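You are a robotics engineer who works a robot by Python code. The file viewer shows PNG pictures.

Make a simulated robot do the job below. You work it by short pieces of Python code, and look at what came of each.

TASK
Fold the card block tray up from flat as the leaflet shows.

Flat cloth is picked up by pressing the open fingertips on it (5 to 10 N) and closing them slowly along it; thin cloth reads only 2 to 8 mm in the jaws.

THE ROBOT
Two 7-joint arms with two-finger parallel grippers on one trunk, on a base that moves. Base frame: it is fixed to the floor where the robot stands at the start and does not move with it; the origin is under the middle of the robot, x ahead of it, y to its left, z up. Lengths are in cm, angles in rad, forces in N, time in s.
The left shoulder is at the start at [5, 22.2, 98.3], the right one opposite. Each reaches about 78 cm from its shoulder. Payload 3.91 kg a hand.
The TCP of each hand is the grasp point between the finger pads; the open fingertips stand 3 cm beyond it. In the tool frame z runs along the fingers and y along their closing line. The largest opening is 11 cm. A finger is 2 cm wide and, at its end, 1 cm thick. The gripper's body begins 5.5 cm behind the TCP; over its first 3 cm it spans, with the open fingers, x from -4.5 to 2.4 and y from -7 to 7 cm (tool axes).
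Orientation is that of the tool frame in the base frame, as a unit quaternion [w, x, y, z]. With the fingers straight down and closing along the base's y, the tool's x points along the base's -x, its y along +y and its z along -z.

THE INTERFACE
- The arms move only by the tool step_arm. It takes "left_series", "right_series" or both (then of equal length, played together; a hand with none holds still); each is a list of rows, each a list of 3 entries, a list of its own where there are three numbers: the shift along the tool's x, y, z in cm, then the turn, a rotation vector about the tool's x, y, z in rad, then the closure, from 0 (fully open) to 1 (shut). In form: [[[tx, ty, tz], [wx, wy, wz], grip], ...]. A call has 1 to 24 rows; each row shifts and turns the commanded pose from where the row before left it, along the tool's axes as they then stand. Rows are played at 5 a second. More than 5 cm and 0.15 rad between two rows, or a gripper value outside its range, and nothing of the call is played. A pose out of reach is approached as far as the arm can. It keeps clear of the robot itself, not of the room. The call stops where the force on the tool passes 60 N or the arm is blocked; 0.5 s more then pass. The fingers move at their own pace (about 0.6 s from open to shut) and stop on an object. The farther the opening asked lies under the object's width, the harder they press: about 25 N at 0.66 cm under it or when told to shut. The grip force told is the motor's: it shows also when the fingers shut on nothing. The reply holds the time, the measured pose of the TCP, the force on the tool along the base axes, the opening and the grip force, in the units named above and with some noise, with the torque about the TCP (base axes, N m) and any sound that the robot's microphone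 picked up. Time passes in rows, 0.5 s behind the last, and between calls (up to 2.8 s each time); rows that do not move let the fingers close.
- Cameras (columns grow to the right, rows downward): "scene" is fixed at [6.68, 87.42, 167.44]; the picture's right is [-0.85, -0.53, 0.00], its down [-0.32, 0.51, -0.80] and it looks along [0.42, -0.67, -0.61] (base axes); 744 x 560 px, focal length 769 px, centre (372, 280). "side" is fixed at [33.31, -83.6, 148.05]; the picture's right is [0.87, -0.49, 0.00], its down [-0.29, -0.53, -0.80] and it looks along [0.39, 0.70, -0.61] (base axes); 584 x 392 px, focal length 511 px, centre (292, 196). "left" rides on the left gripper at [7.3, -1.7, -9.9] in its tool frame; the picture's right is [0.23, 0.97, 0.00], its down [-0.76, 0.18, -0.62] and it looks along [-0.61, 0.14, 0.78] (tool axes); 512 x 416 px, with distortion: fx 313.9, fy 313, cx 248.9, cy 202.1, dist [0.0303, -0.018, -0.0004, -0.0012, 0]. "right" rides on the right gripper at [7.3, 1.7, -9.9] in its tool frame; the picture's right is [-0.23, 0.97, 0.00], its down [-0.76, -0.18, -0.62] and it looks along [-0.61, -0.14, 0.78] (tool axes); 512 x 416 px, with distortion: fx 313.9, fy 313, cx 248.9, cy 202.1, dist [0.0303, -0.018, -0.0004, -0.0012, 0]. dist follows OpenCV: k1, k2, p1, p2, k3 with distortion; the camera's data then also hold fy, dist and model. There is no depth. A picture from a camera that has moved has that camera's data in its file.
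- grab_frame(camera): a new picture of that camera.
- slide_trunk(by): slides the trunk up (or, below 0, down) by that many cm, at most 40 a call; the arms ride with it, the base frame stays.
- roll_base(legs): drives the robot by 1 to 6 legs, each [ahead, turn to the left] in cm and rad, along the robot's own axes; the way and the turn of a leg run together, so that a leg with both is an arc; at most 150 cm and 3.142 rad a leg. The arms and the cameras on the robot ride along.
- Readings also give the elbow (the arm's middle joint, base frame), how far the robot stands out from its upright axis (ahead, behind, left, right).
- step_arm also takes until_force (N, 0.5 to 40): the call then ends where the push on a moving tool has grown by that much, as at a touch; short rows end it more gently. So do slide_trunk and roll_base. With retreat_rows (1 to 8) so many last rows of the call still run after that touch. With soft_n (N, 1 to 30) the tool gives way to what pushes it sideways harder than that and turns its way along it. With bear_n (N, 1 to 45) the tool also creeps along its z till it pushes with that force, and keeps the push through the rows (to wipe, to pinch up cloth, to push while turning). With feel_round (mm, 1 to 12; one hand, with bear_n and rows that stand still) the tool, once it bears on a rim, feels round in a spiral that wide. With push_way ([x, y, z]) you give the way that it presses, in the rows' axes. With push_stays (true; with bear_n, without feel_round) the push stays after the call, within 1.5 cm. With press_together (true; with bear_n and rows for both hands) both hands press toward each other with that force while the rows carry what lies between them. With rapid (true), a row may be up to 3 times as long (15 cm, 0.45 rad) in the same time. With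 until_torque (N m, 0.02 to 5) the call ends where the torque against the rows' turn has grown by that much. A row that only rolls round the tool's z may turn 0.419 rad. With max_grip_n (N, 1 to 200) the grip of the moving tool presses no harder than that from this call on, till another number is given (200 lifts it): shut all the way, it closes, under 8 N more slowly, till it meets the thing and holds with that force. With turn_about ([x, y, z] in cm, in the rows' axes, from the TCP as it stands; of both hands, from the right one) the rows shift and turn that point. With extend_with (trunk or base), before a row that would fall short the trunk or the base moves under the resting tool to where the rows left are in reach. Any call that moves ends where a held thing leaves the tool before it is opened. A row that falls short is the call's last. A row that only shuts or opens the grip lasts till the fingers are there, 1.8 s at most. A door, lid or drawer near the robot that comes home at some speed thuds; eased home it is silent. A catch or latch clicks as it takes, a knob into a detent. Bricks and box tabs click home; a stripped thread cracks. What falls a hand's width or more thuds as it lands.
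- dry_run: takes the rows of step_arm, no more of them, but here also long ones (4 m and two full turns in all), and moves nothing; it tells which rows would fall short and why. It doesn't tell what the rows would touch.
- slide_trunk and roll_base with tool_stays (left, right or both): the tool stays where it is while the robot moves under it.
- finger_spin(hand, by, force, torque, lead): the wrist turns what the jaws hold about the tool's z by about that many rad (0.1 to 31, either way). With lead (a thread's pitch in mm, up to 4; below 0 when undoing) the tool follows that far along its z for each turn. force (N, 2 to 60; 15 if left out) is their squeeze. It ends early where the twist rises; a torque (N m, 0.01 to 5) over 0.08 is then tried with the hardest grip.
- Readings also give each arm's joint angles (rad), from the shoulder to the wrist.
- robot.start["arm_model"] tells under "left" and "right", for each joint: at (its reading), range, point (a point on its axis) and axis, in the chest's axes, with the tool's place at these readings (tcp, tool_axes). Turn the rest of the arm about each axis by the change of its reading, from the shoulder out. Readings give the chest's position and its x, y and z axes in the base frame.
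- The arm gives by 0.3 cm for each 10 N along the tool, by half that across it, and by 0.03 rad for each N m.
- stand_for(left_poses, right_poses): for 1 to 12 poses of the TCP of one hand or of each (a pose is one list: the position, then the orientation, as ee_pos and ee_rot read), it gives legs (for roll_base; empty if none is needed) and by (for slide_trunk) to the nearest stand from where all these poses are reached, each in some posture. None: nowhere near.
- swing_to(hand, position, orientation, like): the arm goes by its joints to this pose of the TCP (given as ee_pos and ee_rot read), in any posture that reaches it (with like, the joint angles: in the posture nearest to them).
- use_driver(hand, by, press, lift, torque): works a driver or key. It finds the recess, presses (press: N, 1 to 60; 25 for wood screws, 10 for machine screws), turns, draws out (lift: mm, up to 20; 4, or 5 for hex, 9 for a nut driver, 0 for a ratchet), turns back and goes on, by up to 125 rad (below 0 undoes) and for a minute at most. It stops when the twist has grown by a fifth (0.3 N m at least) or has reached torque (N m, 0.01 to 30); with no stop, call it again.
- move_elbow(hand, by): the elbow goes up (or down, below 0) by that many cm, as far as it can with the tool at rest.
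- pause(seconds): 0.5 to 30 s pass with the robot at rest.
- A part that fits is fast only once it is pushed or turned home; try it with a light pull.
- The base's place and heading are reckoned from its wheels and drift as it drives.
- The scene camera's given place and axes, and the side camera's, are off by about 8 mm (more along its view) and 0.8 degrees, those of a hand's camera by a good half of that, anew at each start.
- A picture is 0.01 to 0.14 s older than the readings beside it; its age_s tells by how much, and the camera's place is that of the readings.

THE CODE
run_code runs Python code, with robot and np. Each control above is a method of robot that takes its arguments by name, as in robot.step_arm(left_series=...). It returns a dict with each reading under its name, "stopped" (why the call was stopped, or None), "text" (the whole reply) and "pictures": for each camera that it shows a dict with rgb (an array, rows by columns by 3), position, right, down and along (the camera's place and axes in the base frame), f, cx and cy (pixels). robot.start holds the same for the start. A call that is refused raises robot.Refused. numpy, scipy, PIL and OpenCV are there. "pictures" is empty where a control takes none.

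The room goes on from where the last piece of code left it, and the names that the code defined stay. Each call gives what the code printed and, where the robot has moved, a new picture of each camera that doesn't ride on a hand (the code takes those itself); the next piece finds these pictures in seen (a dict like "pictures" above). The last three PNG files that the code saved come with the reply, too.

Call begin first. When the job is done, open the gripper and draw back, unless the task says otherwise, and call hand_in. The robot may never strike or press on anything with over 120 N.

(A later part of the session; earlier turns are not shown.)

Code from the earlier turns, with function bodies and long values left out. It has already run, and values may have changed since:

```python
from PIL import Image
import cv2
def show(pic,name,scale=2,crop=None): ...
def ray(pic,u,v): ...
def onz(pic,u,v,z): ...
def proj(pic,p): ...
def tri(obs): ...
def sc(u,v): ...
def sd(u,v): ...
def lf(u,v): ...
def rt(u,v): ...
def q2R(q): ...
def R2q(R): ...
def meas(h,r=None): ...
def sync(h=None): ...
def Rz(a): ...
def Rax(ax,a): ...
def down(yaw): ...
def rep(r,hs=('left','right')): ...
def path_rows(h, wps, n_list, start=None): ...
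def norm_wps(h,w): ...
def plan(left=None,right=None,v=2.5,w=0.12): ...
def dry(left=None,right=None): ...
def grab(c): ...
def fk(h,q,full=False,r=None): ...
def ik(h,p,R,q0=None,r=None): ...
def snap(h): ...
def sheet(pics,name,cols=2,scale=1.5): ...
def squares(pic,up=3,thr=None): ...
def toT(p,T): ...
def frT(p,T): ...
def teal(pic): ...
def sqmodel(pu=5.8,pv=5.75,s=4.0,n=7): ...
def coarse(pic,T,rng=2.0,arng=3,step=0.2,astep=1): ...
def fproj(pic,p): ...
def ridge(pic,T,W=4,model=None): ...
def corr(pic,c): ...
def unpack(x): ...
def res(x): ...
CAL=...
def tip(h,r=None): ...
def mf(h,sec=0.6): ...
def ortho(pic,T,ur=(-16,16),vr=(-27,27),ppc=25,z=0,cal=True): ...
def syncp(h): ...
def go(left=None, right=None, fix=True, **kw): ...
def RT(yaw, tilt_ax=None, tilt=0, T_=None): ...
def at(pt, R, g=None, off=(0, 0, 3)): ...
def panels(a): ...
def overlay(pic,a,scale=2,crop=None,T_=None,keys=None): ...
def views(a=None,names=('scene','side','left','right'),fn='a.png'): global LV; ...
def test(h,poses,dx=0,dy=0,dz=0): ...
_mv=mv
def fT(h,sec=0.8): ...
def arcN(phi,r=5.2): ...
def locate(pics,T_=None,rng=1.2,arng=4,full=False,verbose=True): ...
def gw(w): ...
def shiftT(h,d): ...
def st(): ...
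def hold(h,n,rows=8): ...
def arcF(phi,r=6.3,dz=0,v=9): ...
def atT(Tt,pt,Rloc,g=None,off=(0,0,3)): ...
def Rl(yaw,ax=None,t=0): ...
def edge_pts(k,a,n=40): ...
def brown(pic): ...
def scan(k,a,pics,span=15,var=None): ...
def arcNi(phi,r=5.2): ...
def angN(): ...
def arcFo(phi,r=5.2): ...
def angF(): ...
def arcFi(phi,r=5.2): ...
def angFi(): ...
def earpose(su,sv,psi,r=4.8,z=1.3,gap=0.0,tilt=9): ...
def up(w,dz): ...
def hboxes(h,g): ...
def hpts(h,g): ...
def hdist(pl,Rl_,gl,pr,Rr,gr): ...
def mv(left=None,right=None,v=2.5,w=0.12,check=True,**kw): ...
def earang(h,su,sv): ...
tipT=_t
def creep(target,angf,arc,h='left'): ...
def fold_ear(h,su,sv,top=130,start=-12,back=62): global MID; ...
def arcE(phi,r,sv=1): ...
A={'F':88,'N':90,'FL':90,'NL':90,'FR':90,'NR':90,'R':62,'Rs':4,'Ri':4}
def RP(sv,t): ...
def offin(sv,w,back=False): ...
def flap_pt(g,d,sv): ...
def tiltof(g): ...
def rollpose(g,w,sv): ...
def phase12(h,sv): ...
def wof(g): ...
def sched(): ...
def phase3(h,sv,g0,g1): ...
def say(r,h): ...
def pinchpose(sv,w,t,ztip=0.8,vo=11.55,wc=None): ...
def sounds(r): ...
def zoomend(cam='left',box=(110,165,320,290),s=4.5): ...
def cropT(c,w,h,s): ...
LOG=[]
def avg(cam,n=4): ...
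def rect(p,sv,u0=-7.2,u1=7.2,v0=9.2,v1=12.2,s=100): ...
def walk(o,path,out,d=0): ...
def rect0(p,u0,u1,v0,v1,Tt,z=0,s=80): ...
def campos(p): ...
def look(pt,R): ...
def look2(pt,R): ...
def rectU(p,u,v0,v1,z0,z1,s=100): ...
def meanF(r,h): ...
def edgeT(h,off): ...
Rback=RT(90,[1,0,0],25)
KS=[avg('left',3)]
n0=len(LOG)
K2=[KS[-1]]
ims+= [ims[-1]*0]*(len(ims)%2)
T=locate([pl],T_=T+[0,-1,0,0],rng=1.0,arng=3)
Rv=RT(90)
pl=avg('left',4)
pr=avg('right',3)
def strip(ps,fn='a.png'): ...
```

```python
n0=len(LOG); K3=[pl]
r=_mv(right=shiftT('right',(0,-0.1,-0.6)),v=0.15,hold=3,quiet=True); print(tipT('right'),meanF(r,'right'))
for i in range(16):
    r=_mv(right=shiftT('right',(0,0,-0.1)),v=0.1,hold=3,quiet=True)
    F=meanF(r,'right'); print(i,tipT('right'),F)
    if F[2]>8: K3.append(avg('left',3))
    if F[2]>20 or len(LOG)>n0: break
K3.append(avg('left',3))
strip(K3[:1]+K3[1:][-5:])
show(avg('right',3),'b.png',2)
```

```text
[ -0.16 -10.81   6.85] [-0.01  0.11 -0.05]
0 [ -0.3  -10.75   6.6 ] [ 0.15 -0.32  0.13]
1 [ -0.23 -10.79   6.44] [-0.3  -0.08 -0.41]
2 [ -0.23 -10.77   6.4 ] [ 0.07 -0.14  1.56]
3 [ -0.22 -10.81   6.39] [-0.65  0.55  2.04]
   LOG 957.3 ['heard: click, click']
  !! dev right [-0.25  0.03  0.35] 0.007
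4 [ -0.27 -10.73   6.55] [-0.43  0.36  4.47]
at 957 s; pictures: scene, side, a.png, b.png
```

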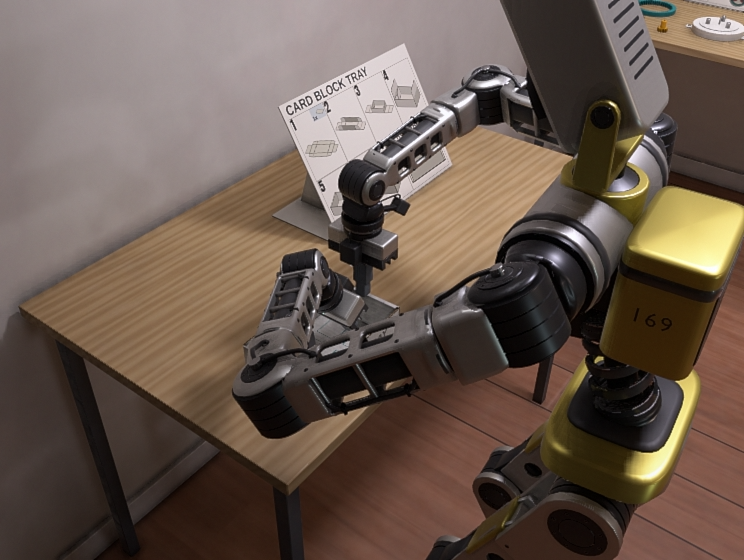

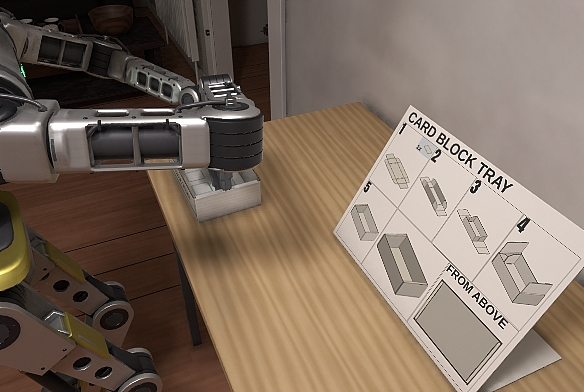

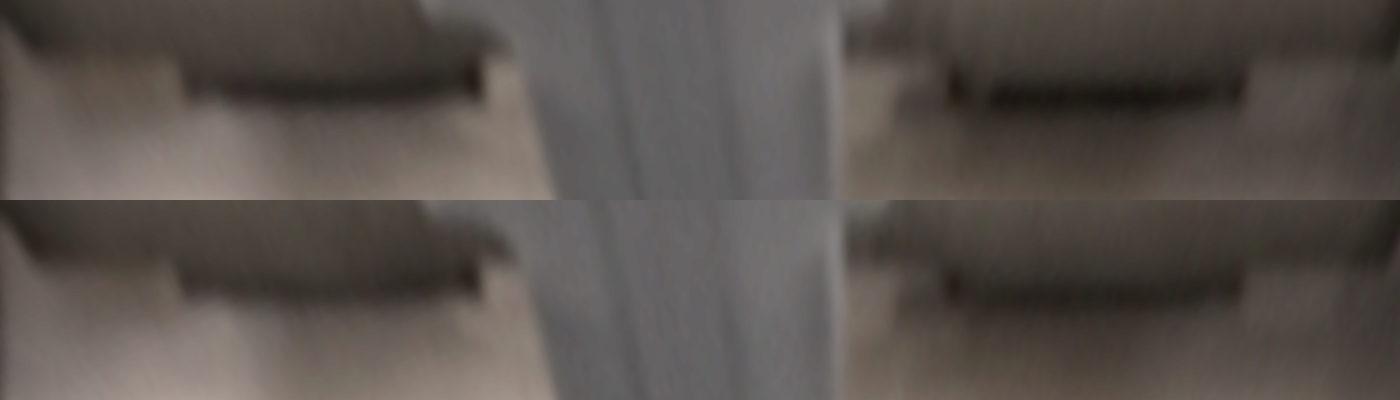

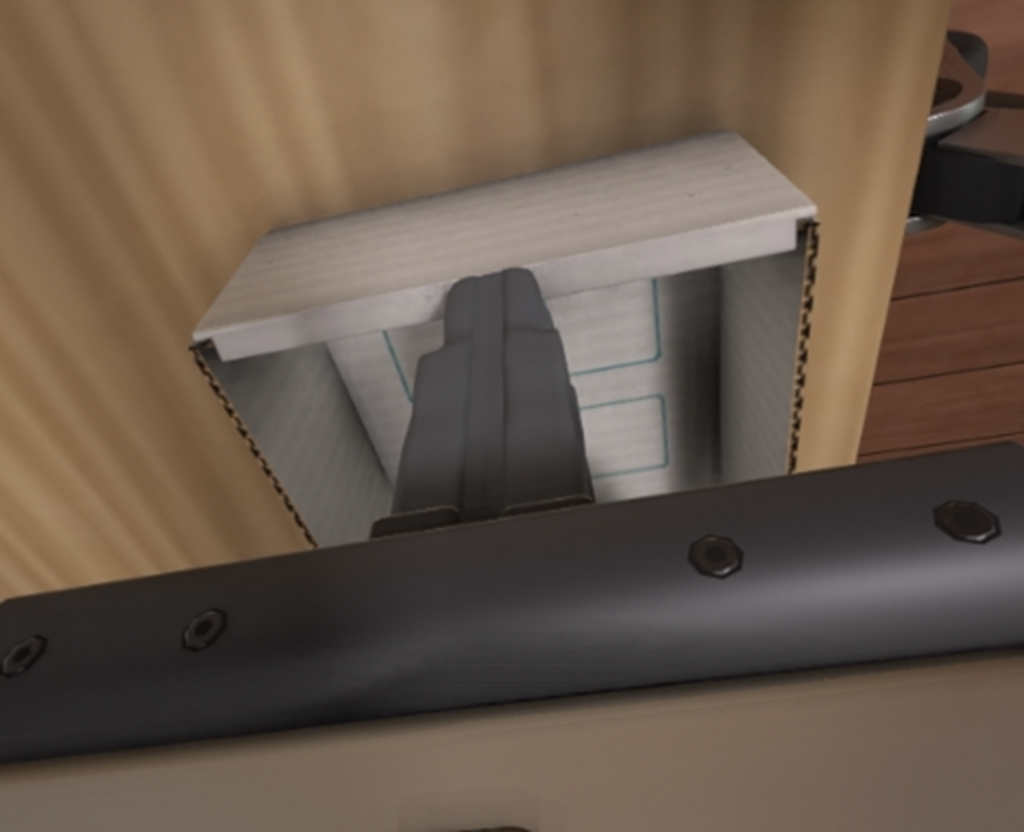

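```python
for i in range(6):
    r=_mv(right=shiftT('right',(0,0,-0.1)),v=0.1,hold=3,quiet=True)
    F=meanF(r,'right'); print(i,tipT('right'),F)
    if F[2]>11: break
K3.append(avg('left',3))
_mv(right=shiftT('right',(0,0,1)),v=0.2,quiet=True); sync('right')
mv(right=shiftT('right',(0,-3,6)),v=1.5,quiet=True); robot.pause(seconds=1)
K3.append(avg('left',3))
strip(K3)
```

```text
!! dev right [-0.25  0.03  0.44] 0.007
0 [ -0.27 -10.73   6.54] [-0.36 -0.15  6.58]
  !! dev right [-0.24  0.06  0.51] 0.008
1 [ -0.26 -10.69   6.51] [-2.04  0.52 10.28]
  !! dev right [-0.24  0.06  0.61] 0.008
2 [ -0.26 -10.69   6.51] [-2.46  0.23 10.84]
  !! dev right [-0.2   0.11  0.56] 0.009
3 [ -0.22 -10.64   6.36] [-2.88  0.31 12.91]
  !! dev right [-0.33 -0.03 -0.01] 0.01
  !! dev right [ 0.39 -0.07 -0.03] 0.0
at 965 s; pictures: scene, side, a.png
```

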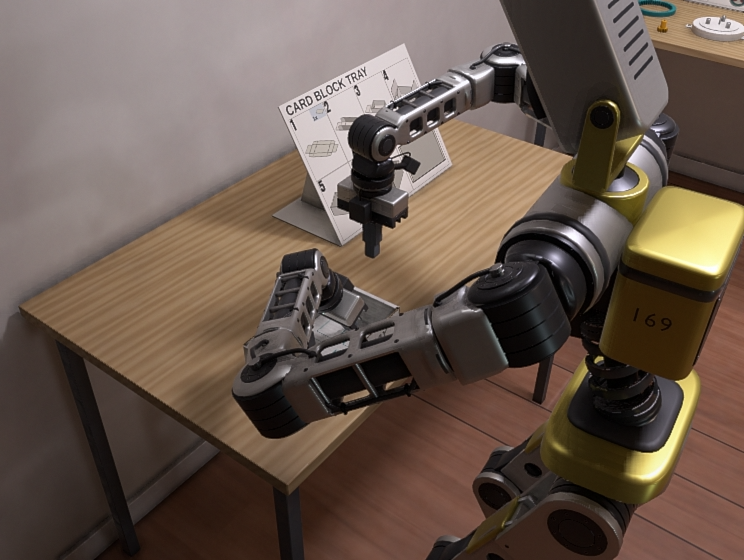

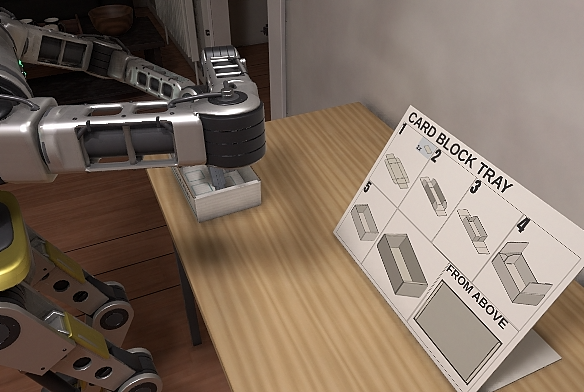

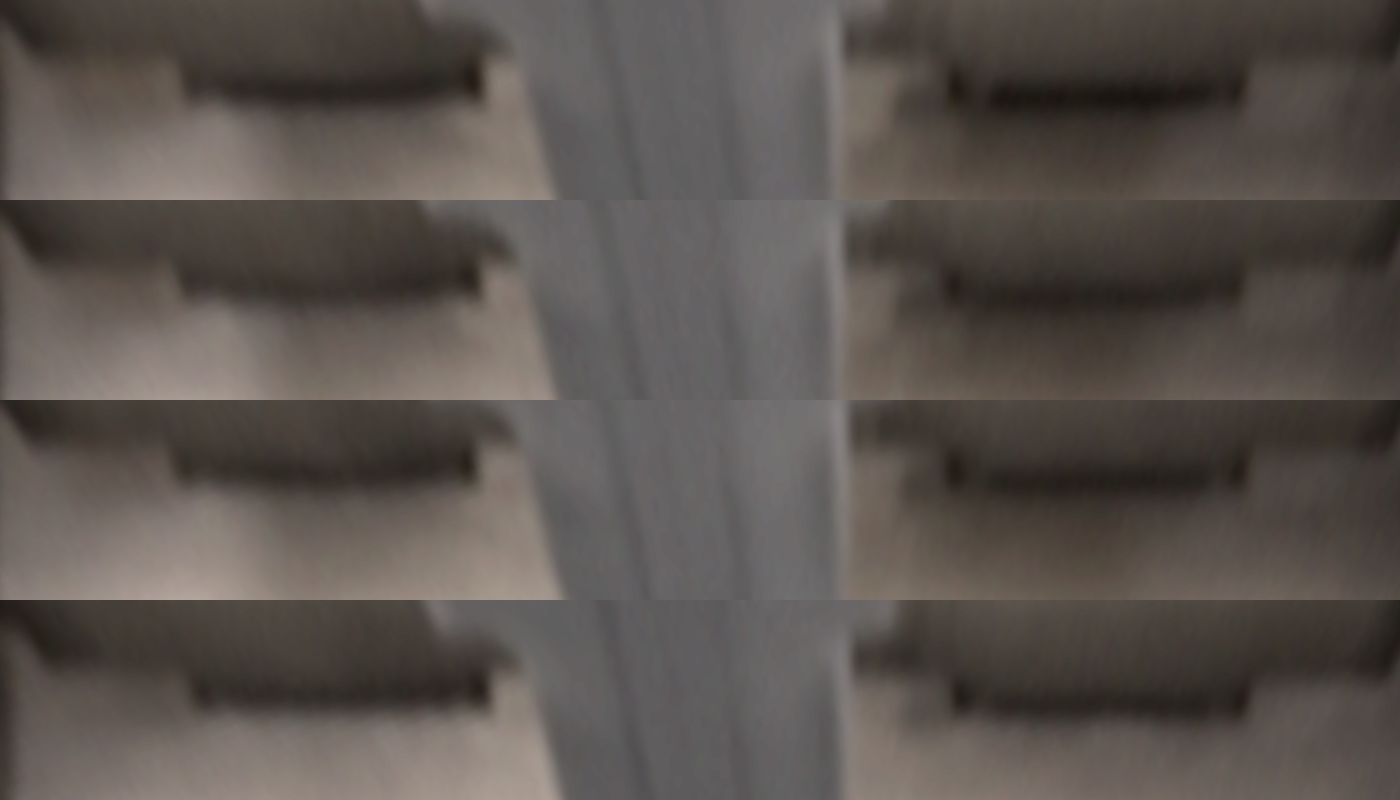

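```python
sync()
mv(left=shiftT('left',(0,3,10)),v=1.5,until_force=3,quiet=True)
go(left=(np.array([58,40,102.]),down(-75),1.0))
Rs=RT(0,[0,-1,0],35)
go(right=[at((-5,-14,14),RT(30),0.0),at((-12,-12.6,12),Rs,0.0)])
mv(right=at((-10.7,-12.6,5),Rs,0.0),v=1.0,until_force=3,quiet=True); robot.pause(seconds=0.5)
sR2=avg('right',6); print(campos(sR2))
mv(right=at((-11.5,-12.6,7),Rs,0.0),v=1.5,until_force=3,quiet=True)
go(right=at((-12,9.2,7),Rs,0.0))
mv(right=at((-10.7,9.2,5),Rs,0.0),v=1.0,until_force=3,quiet=True); robot.pause(seconds=0.5)
sL2=avg('right',6); print(campos(sL2))
Image.fromarray(np.concatenate([rectU(sL2,-7.3,13,8,-1,9,130),rectU(sR2,-7.3,-13,-8,-1,9,130)],1)).save('a.png')
```

```text
Traceback (most recent call last):
  File "code112", line 5, in <module>
    go(right=[at((-5,-14,14),RT(30),0.0),at((-12,-12.6,12),Rs,0.0)])
    ~~^^^^^^^^^^^^^^^^^^^^^^^^^^^^^^^^^^^^^^^^^^^^^^^^^^^^^^^^^^^^^^
  File "code14", line 9, in go
    with contextlib.redirect_stdout(b): r=mv(left=left,right=right,**kw)
                                          ~~^^^^^^^^^^^^^^^^^^^^^^^^^^^^
  File "code42", line 26, in mv
    if 'every row is in reach' not in t: raise RuntimeError(t)
                                         ^^^^^^^^^^^^^^^^^^^^^
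RuntimeError: right hand would fall short: row 4 (row 4: joint 4 at its end (1 is at the shoulder); short by 0.7 cm and 0.052 rad; the last pose is in reach with the trunk moved by 5.0 cm; with extend_with the robot looks for a place from which the rows are in reach)
at 973 s; pictures: scene, side
```

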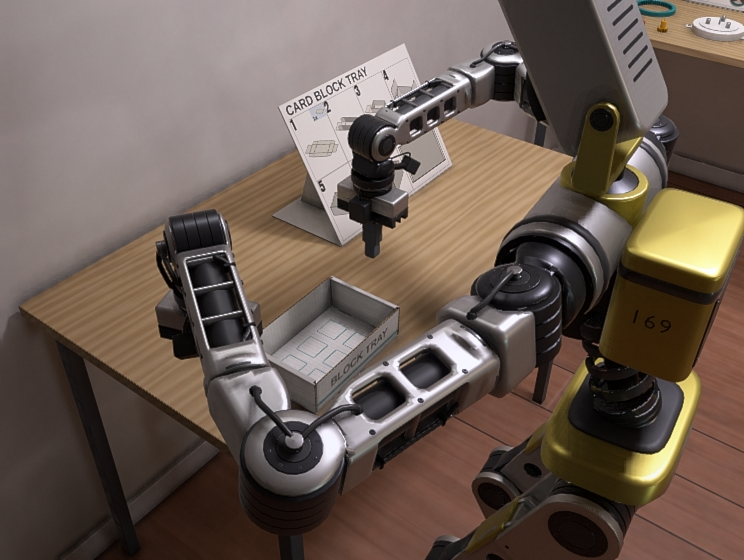

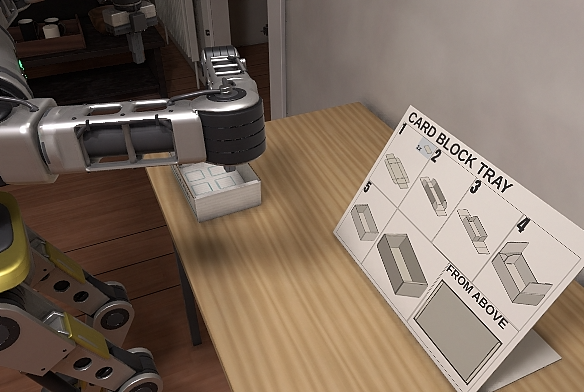

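```python
go(right=[at((-5,-14,13),RT(30),0.0),at((-10.5,-12.6,10),Rs,0.0)])
mv(right=at((-10.5,-12.6,5),Rs,0.0),v=1.0,until_force=3,quiet=True); robot.pause(seconds=0.5)
sR2=avg('right',6); print(campos(sR2))
mv(right=at((-11,-12.6,6.5),Rs,0.0),v=1.5,until_force=3,quiet=True)
go(right=at((-11.3,9.2,6.5),Rs,0.0))
mv(right=at((-10.5,9.2,5),Rs,0.0),v=1.0,until_force=3,quiet=True); robot.pause(seconds=0.5)
sL2=avg('right',6); print(campos(sL2))
Image.fromarray(np.concatenate([rectU(sL2,-7.3,13,8,-1,9,130),rectU(sR2,-7.3,-13,-8,-1,9,130)],1)).save('a.png')
```

```text
!! dev right [0.22 0.22 0.02] 0.008
[-23.8  -10.77  11.45]
  !! dev right [0.26 0.28 0.13] 0.003
[-24.13  10.85  11.29]
at 986 s; pictures: scene, side, a.png
```

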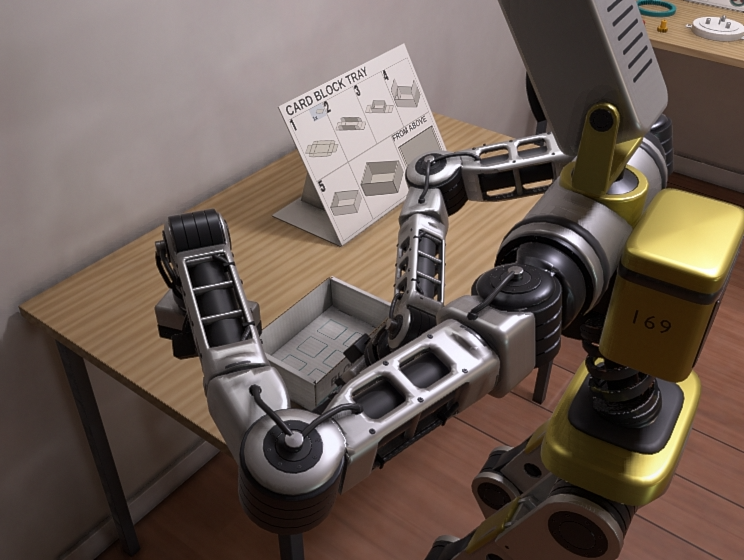

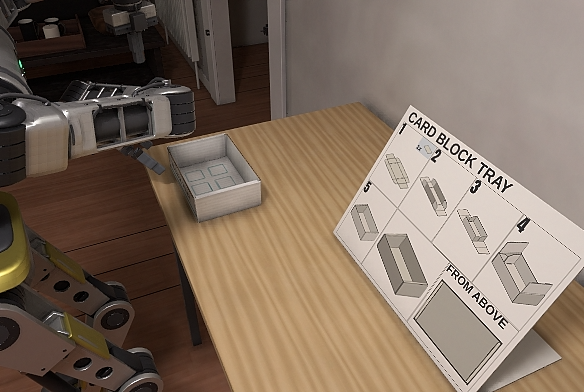

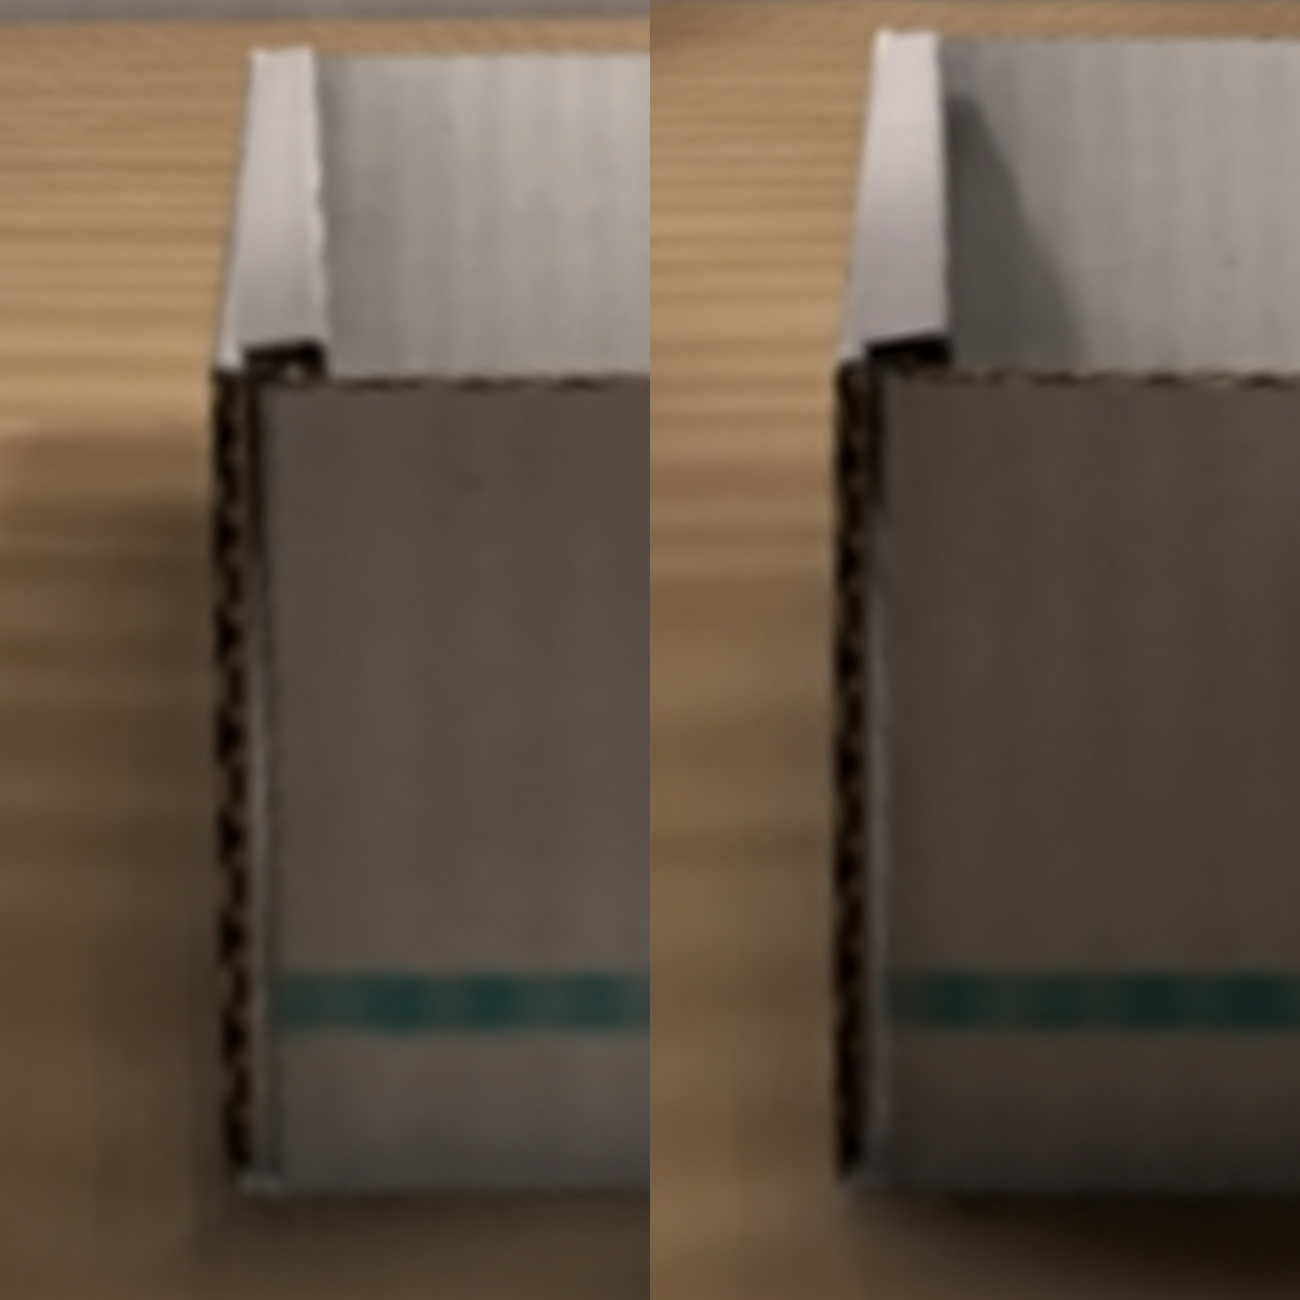

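```python
mv(right=at((-11.3,9.2,7),Rs,0.0),v=1.5,until_force=3,quiet=True)
Re=RT(90,[1,0,0],35)
go(right=[at((-10.5,-5,10),Rs,0.0),at((-6,-17,11),RT(45),0.0),at((0,-16.5,9),Re,0.0)])
mv(right=at((1.7,-16,5),Re,0.0),v=1.0,until_force=3,quiet=True); robot.pause(seconds=0.5)
eE=avg('right',6); print(campos(eE))
def rectV(p,v,u0,u1,z0,z1,s=100):
    pc=corr(p,CAL[p['cam']]);us=np.arange(u0,u1,np.sign(u1-u0)/s);zs=np.arange(z1,z0,-1/s)
    U,Z=np.meshgrid(us,zs);uv=fproj(pc,frT(np.c_[U.ravel(),np.full(Z.size,v),Z.ravel()],T))
    return cv2.remap(p['rgb'],uv[:,0].reshape(Z.shape).astype('f'),uv[:,1].reshape(Z.shape).astype('f'),cv2.INTER_CUBIC)
E=[]
for u in (-5.7,9.1):
    mv(right=at((u,-15,5),Re,0.0),v=1.5,until_force=3,quiet=True); robot.pause(seconds=0.5)
    E.append(avg('right',6)); print(campos(E[-1]))
Image.fromarray(np.concatenate([rectV(E[0],-11.3,-10,-5,-1,10,120),rectV(E[1],-11.3,10,5,-1,10,120)],1)).save('a.png')
```

```text
[ -0.23 -29.72  11.5 ]
[ -7.61 -28.7   11.29]
[  7.2  -28.89  11.42]
at 1006 s; pictures: scene, side, a.png
```

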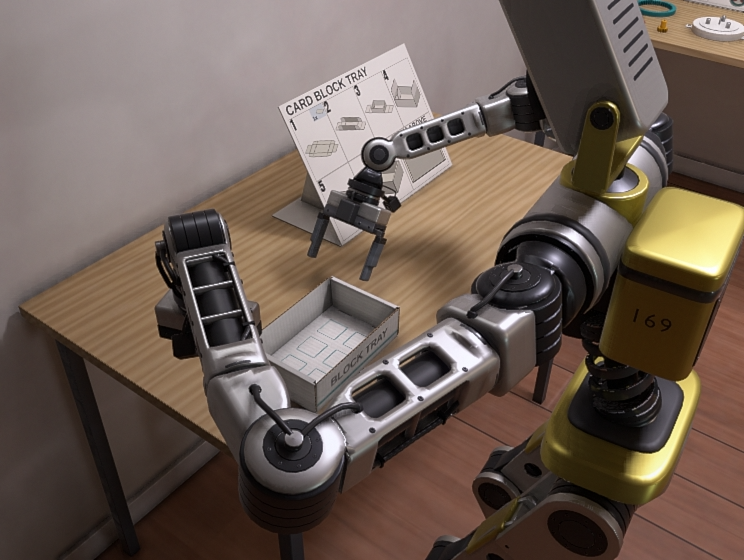

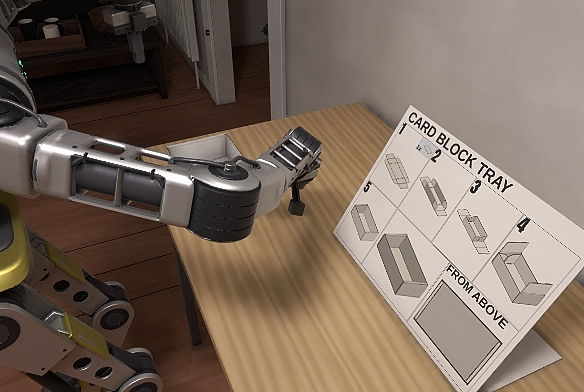

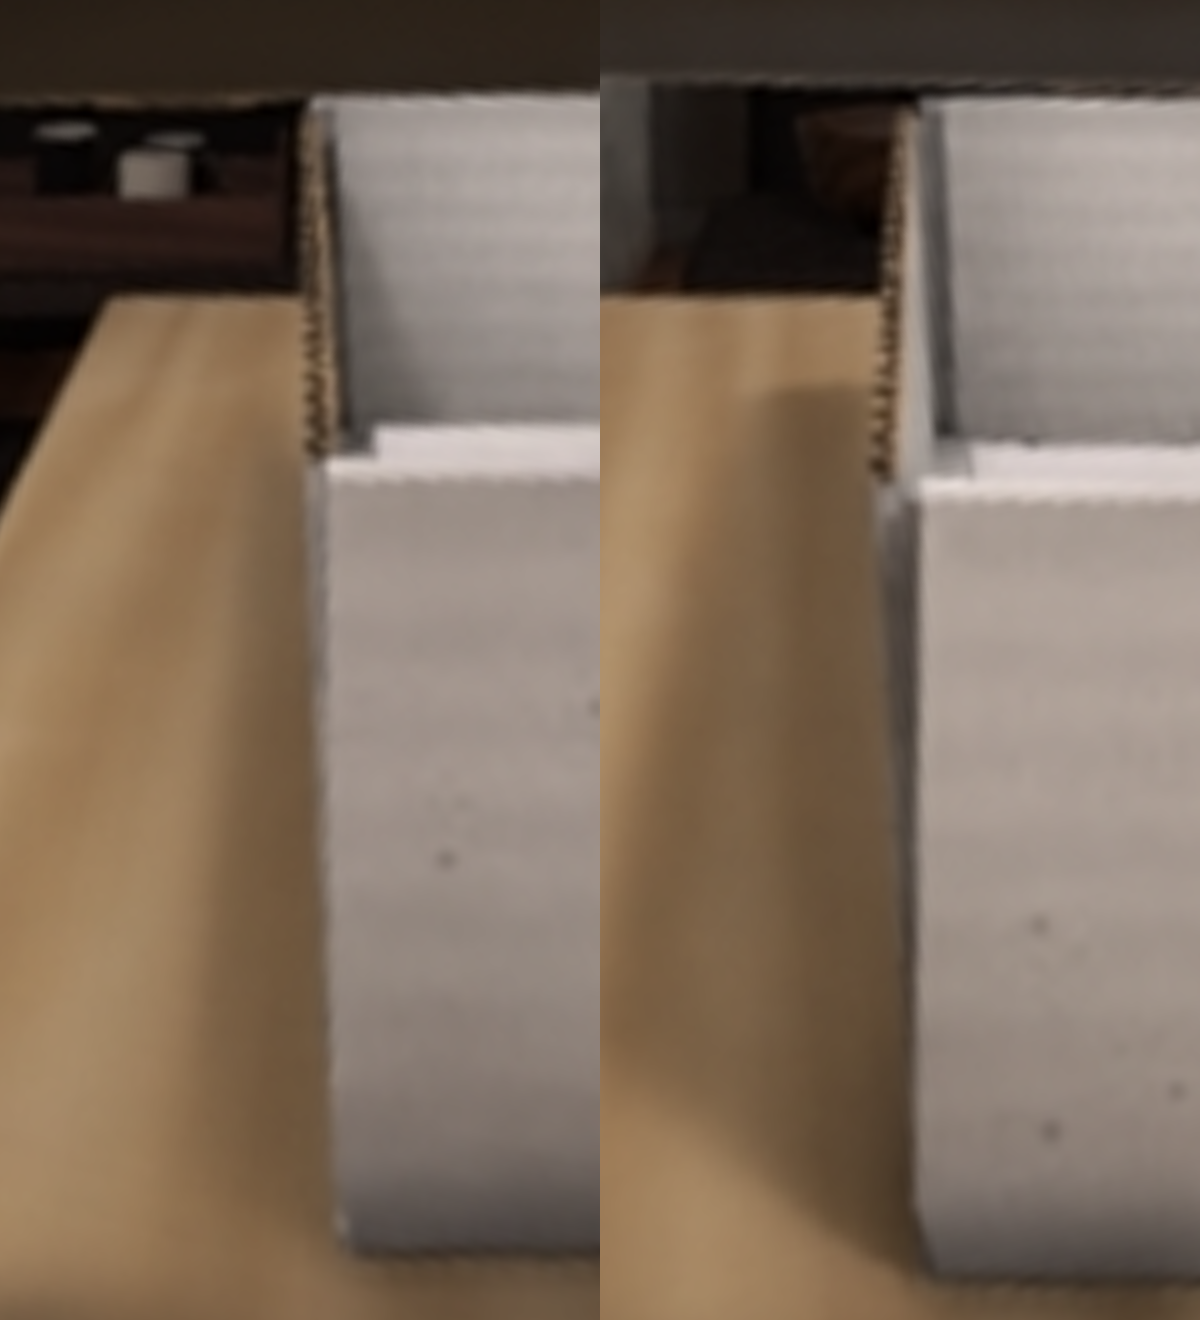

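```python
mv(right=at((5,-16,11),Re,0.0),v=1.5,until_force=3,quiet=True)
go(right=[at((-4,-10,13),RT(90),1.0),at((-9.6,0,10),RT(90),1.0)])
go(left=[at((6,18,15),RT(-90),1.0),at((10,0,10),RT(-90),1.0)])
robot.pause(seconds=0.5)
pl=avg('left',3);pr=avg('right',3)
T=locate([pl,pr],rng=0.8,arng=2)
go(left=at((9.7,0,7.5),RT(-90),1.0),right=at((-9.5,0,7.5),RT(90),1.0))
mv(left=at((9.7,0,5.3),RT(-90),1.0),right=at((-9.5,0,5.3),RT(90),1.0),v=0.6,until_force=2,quiet=True)
st()
sheet([avg('left',3),avg('right',3)],'b.png',2,1.6)
```

```text
T [63.59 10.19 78.27 -3.6 ] n [107, 157] rms 1.47
  left tip [9.77 0.08 5.41] F [-0.08 -0.1  -0.14] M [-0.01 -0.01 -0.01] dev [0.07 0.05 0.11] [ 0.49 -0.15  0.12] w 0.0
  right tip [-9.36 -0.07  5.48] F [-0.06  0.4   0.  ] M [-0.01 -0.01 -0.01] dev [ 0.13 -0.06  0.18] [-0.16 -0.17  0.28] w 0.01
at 1021 s; pictures: scene, side, b.png
```

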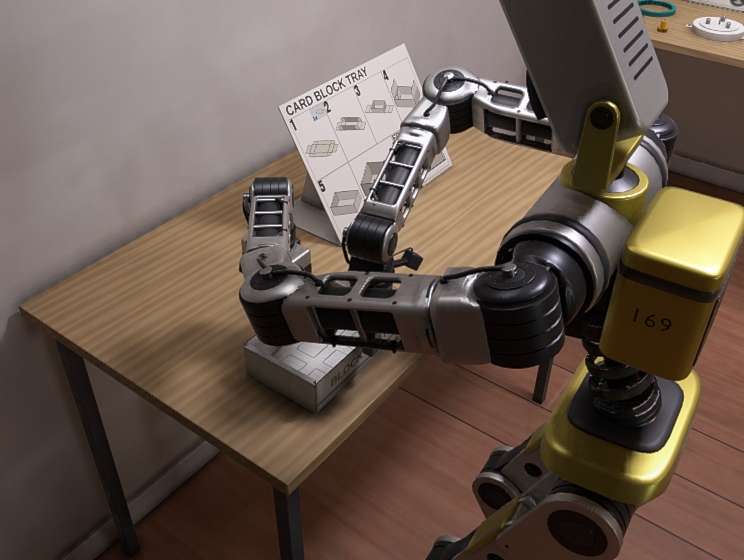

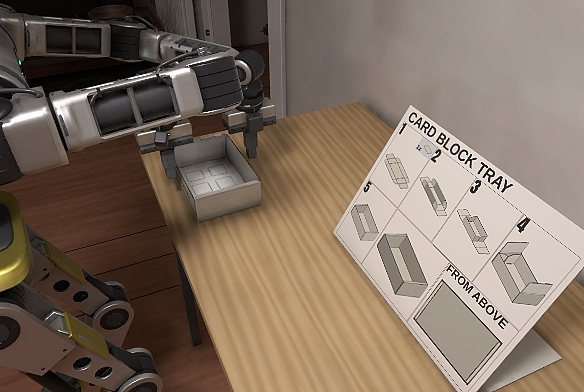

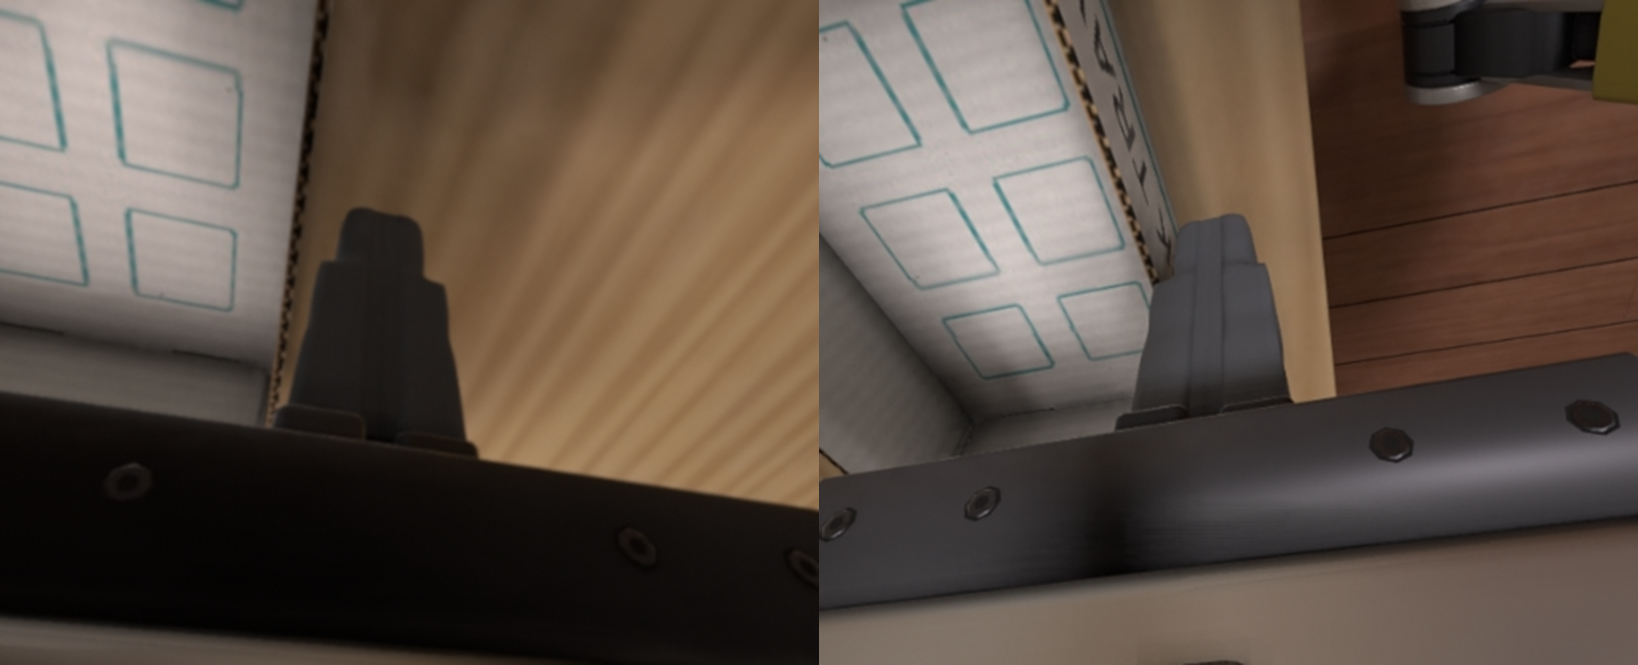

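```python
n0=len(LOG)
r=_mv(left=shiftT('left',(-0.6,0,0)),right=shiftT('right',(0.45,0,0)),v=0.2,hold=3,quiet=True)
for i in range(10):
    Fl,Fr=meanF(r,'left'),meanF(r,'right'); sep=tipT('left')[0]-tipT('right')[0]
    print(i,tipT('left'),Fl,'|',tipT('right'),Fr,'sep %.2f'%sep)
    if max(Fl[0],-Fr[0])>3 or sep<16.75 or len(LOG)>n0: break
    r=_mv(left=shiftT('left',(-0.08,0,0)),right=shiftT('right',(0.08,0,0)),v=0.1,hold=3,quiet=True)
sheet([avg('left',3),avg('right',3)],'b.png',2,1.6)
```

```text
0 [9.17 0.11 5.26] [-0.06 -0.12  0.39] | [-8.95 -0.04  5.31] [ 0.12 -0.01 -0.24] sep 18.12
1 [9.03 0.09 5.39] [ 0.03  0.21 -0.02] | [-8.88 -0.04  5.24] [ 0.08 -0.1   0.03] sep 17.91
2 [ 8.82 -0.02  5.31] [-0.23 -0.02  0.03] | [-8.75 -0.2   5.29] [-0.1   0.01 -0.14] sep 17.56
3 [ 8.83 -0.01  5.32] [-0.22 -0.39 -0.22] | [-8.61 -0.    5.43] [ 0.13 -0.05 -0.08] sep 17.44
4 [8.87 0.01 5.39] [-0.21  0.01  0.33] | [-8.59 -0.15  5.52] [-0.01  0.16  0.14] sep 17.46
5 [ 8.72 -0.06  5.36] [-0.24 -0.26  0.17] | [-8.68  0.02  5.34] [-0.13  0.14  0.  ] sep 17.40
6 [ 8.71 -0.08  5.35] [ 0.1  -0.13 -0.35] | [-8.31 -0.07  5.27] [-0.1   0.17 -0.01] sep 17.02
7 [ 8.71 -0.08  5.35] [ 0.32 -0.04  0.02] | [-8.31 -0.07  5.28] [-0.23 -0.21  0.15] sep 17.02
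8 [ 8.7  -0.09  5.36] [ 1.63 -0.16 -0.03] | [-8.31 -0.07  5.28] [-1.69  0.02  0.37] sep 17.01
9 [8.44 0.01 5.4 ] [ 3.19  0.13 -0.28] | [-8.32 -0.01  5.36] [-2.95 -0.49  0.38] sep 16.76
at 1030 s; pictures: scene, side, b.png
```

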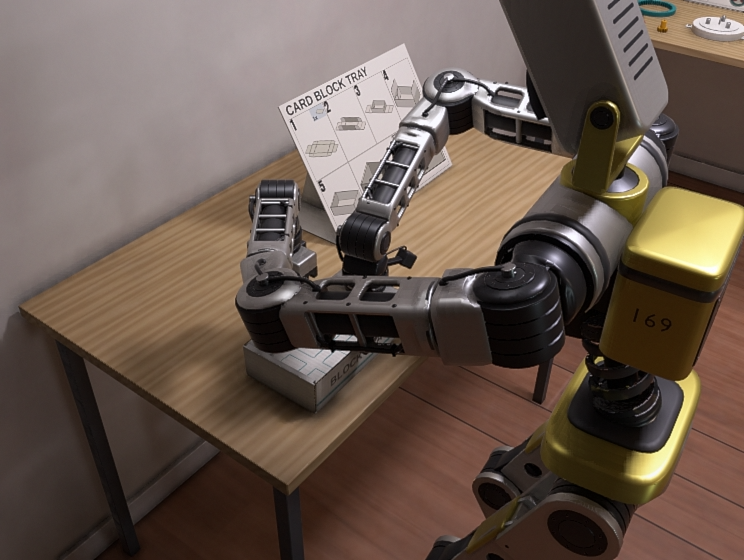

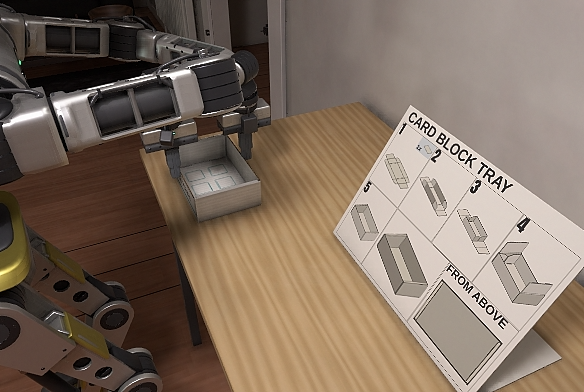

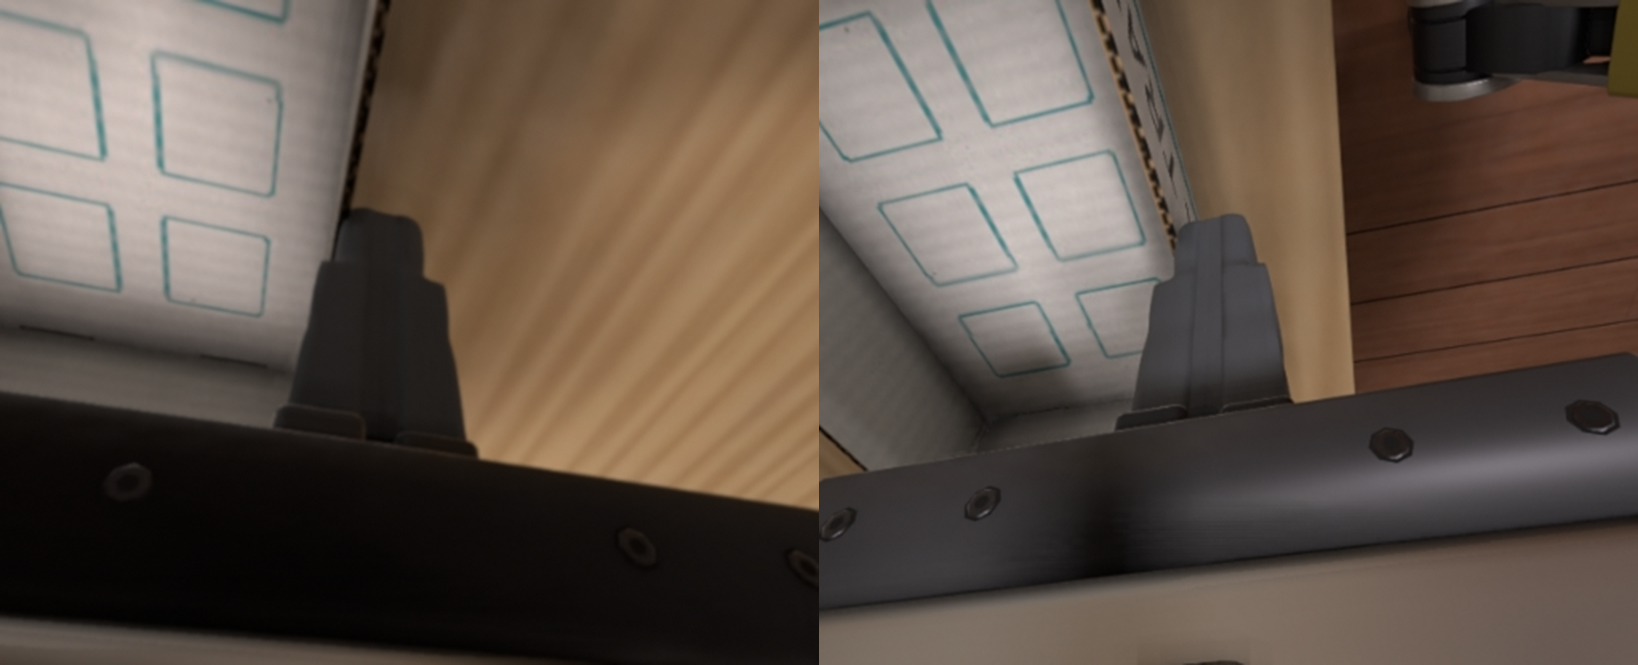

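```python
def wallang():
    global T
    T_s=T.copy();out=[]
    for c,k in(('left','F'),('right','N')):
        p=avg(c,3); T=locate([p],T_=T_s,rng=0.6,arng=2,verbose=False)
        import io,contextlib
        with contextlib.redirect_stdout(io.StringIO()): out.append((k,scan(k,A,[p],span=8)[0][1:]))
    T=T_s;return out
print(wallang())
for i in range(4):
    r=_mv(left=shiftT('left',(-0.08,0,0)),right=shiftT('right',(0.08,0,0)),v=0.1,hold=3,quiet=True)
    Fl,Fr=meanF(r,'left'),meanF(r,'right'); sep=tipT('left')[0]-tipT('right')[0]
    print(i,tipT('left'),Fl,'|',tipT('right'),Fr,'sep %.2f'%sep,wallang())
    if max(Fl[0],-Fr[0])>5 or sep<16.45 or len(LOG)>n0: break
```

```text
[('F', (89.0, 6.9)), ('N', (89.0, 8.8))]
0 [8.44 0.01 5.28] [3.4  0.42 1.76] | [-8.25 -0.04  5.33] [-3.15 -0.84  0.69] sep 16.68 [('F', (90.5, 7.2)), ('N', (90.0, 8.8))]
1 [ 8.39 -0.03  5.28] [3.67 0.9  1.42] | [-8.25 -0.03  5.33] [-3.44 -0.8   0.52] sep 16.63 [('F', (90.5, 7.0)), ('N', (90.0, 9.2))]
2 [ 8.26 -0.13  5.32] [3.81 0.61 1.36] | [-8.13 -0.05  5.35] [-3.46  0.69  2.62] sep 16.39 [('F', (92.0, 7.3)), ('N', (91.0, 9.1))]
at 1033 s; pictures: scene, side
```

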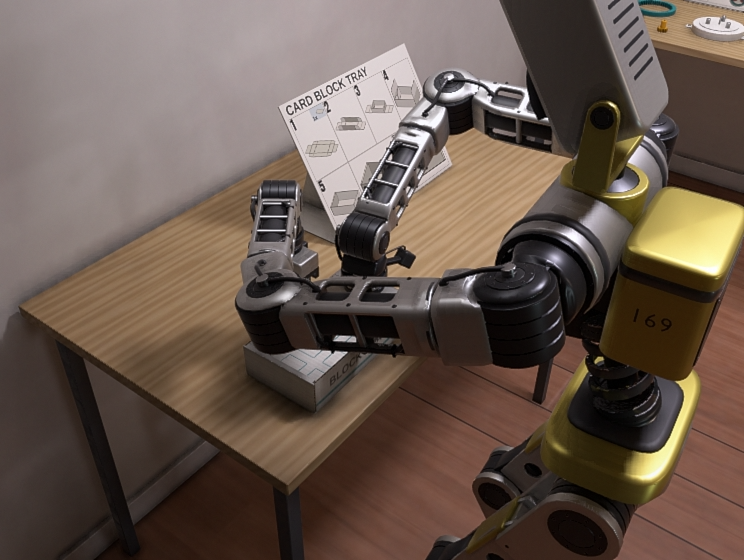

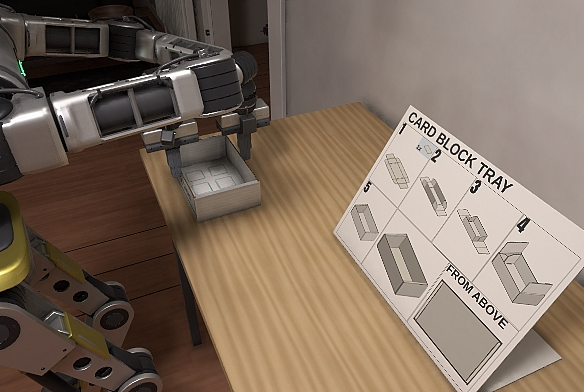

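```python
_mv(left=shiftT('left',(1.3,0,0)),right=shiftT('right',(-1.3,0,0)),v=0.2,hold=3,quiet=True)
print(wallang())
mv(left=shiftT('left',(0.5,0,7)),right=shiftT('right',(0,0,7)),v=1.5,quiet=True)
go(left=[at((6,18,15),RT(-90),1.0),(np.array([58,40,102.]),down(-75),1.0)])
go(right=[at((-6,-15,13),RT(90,[1,0,0],15),0.0),at((-5.7,-16,9),Re,0.0)])
E=[]
for u in (-5.7,9.1):
    mv(right=at((u,-15,5),Re,0.0),v=1.5,until_force=3,quiet=True); robot.pause(seconds=0.5)
    E.append(avg('right',6)); print(campos(E[-1]))
Image.fromarray(np.concatenate([rectV(E[0],-11.3,-10,-5,-1,10,100),rectV(E[1],-11.3,10,5,-1,10,100)],1)).save('a.png')
print(LOG)
```

```text
[('F', (91.5, 18.6)), ('N', (90.5, 12.9))]
[ -7.5  -28.71  11.09]
[  7.34 -28.84  11.35]
[(794.5, ['heard: click, click', "stopped in row 12 (left hand): the force on the tool changed by as much as was asked; the commanded pose now lies on the row's line, as far along as the tool got"]), (795.9, ["stopped in row 4 (left hand): the force on the tool changed by as much as was asked; the commanded pose now lies on the row's line, as far along as the tool got"]), (810.6, ["stopped in row 9 (right hand): the force on the tool changed by as much as was asked; the commanded pose now lies on the row's line, as far along as the tool got"]), (812.3, ["stopped in row 6 (right hand): the force on the tool changed by as much as was asked; the commanded pose now lies on the row's line, as far along as the tool got"]), (837.5, ["stopped in row 11 (right hand): the force on the tool changed by as much as was asked; the commanded pose now lies on the row's line, as far along as the tool got"]), (957.3, ['heard: click, click'])]
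at 1053 s; pictures: scene, side, a.png
```

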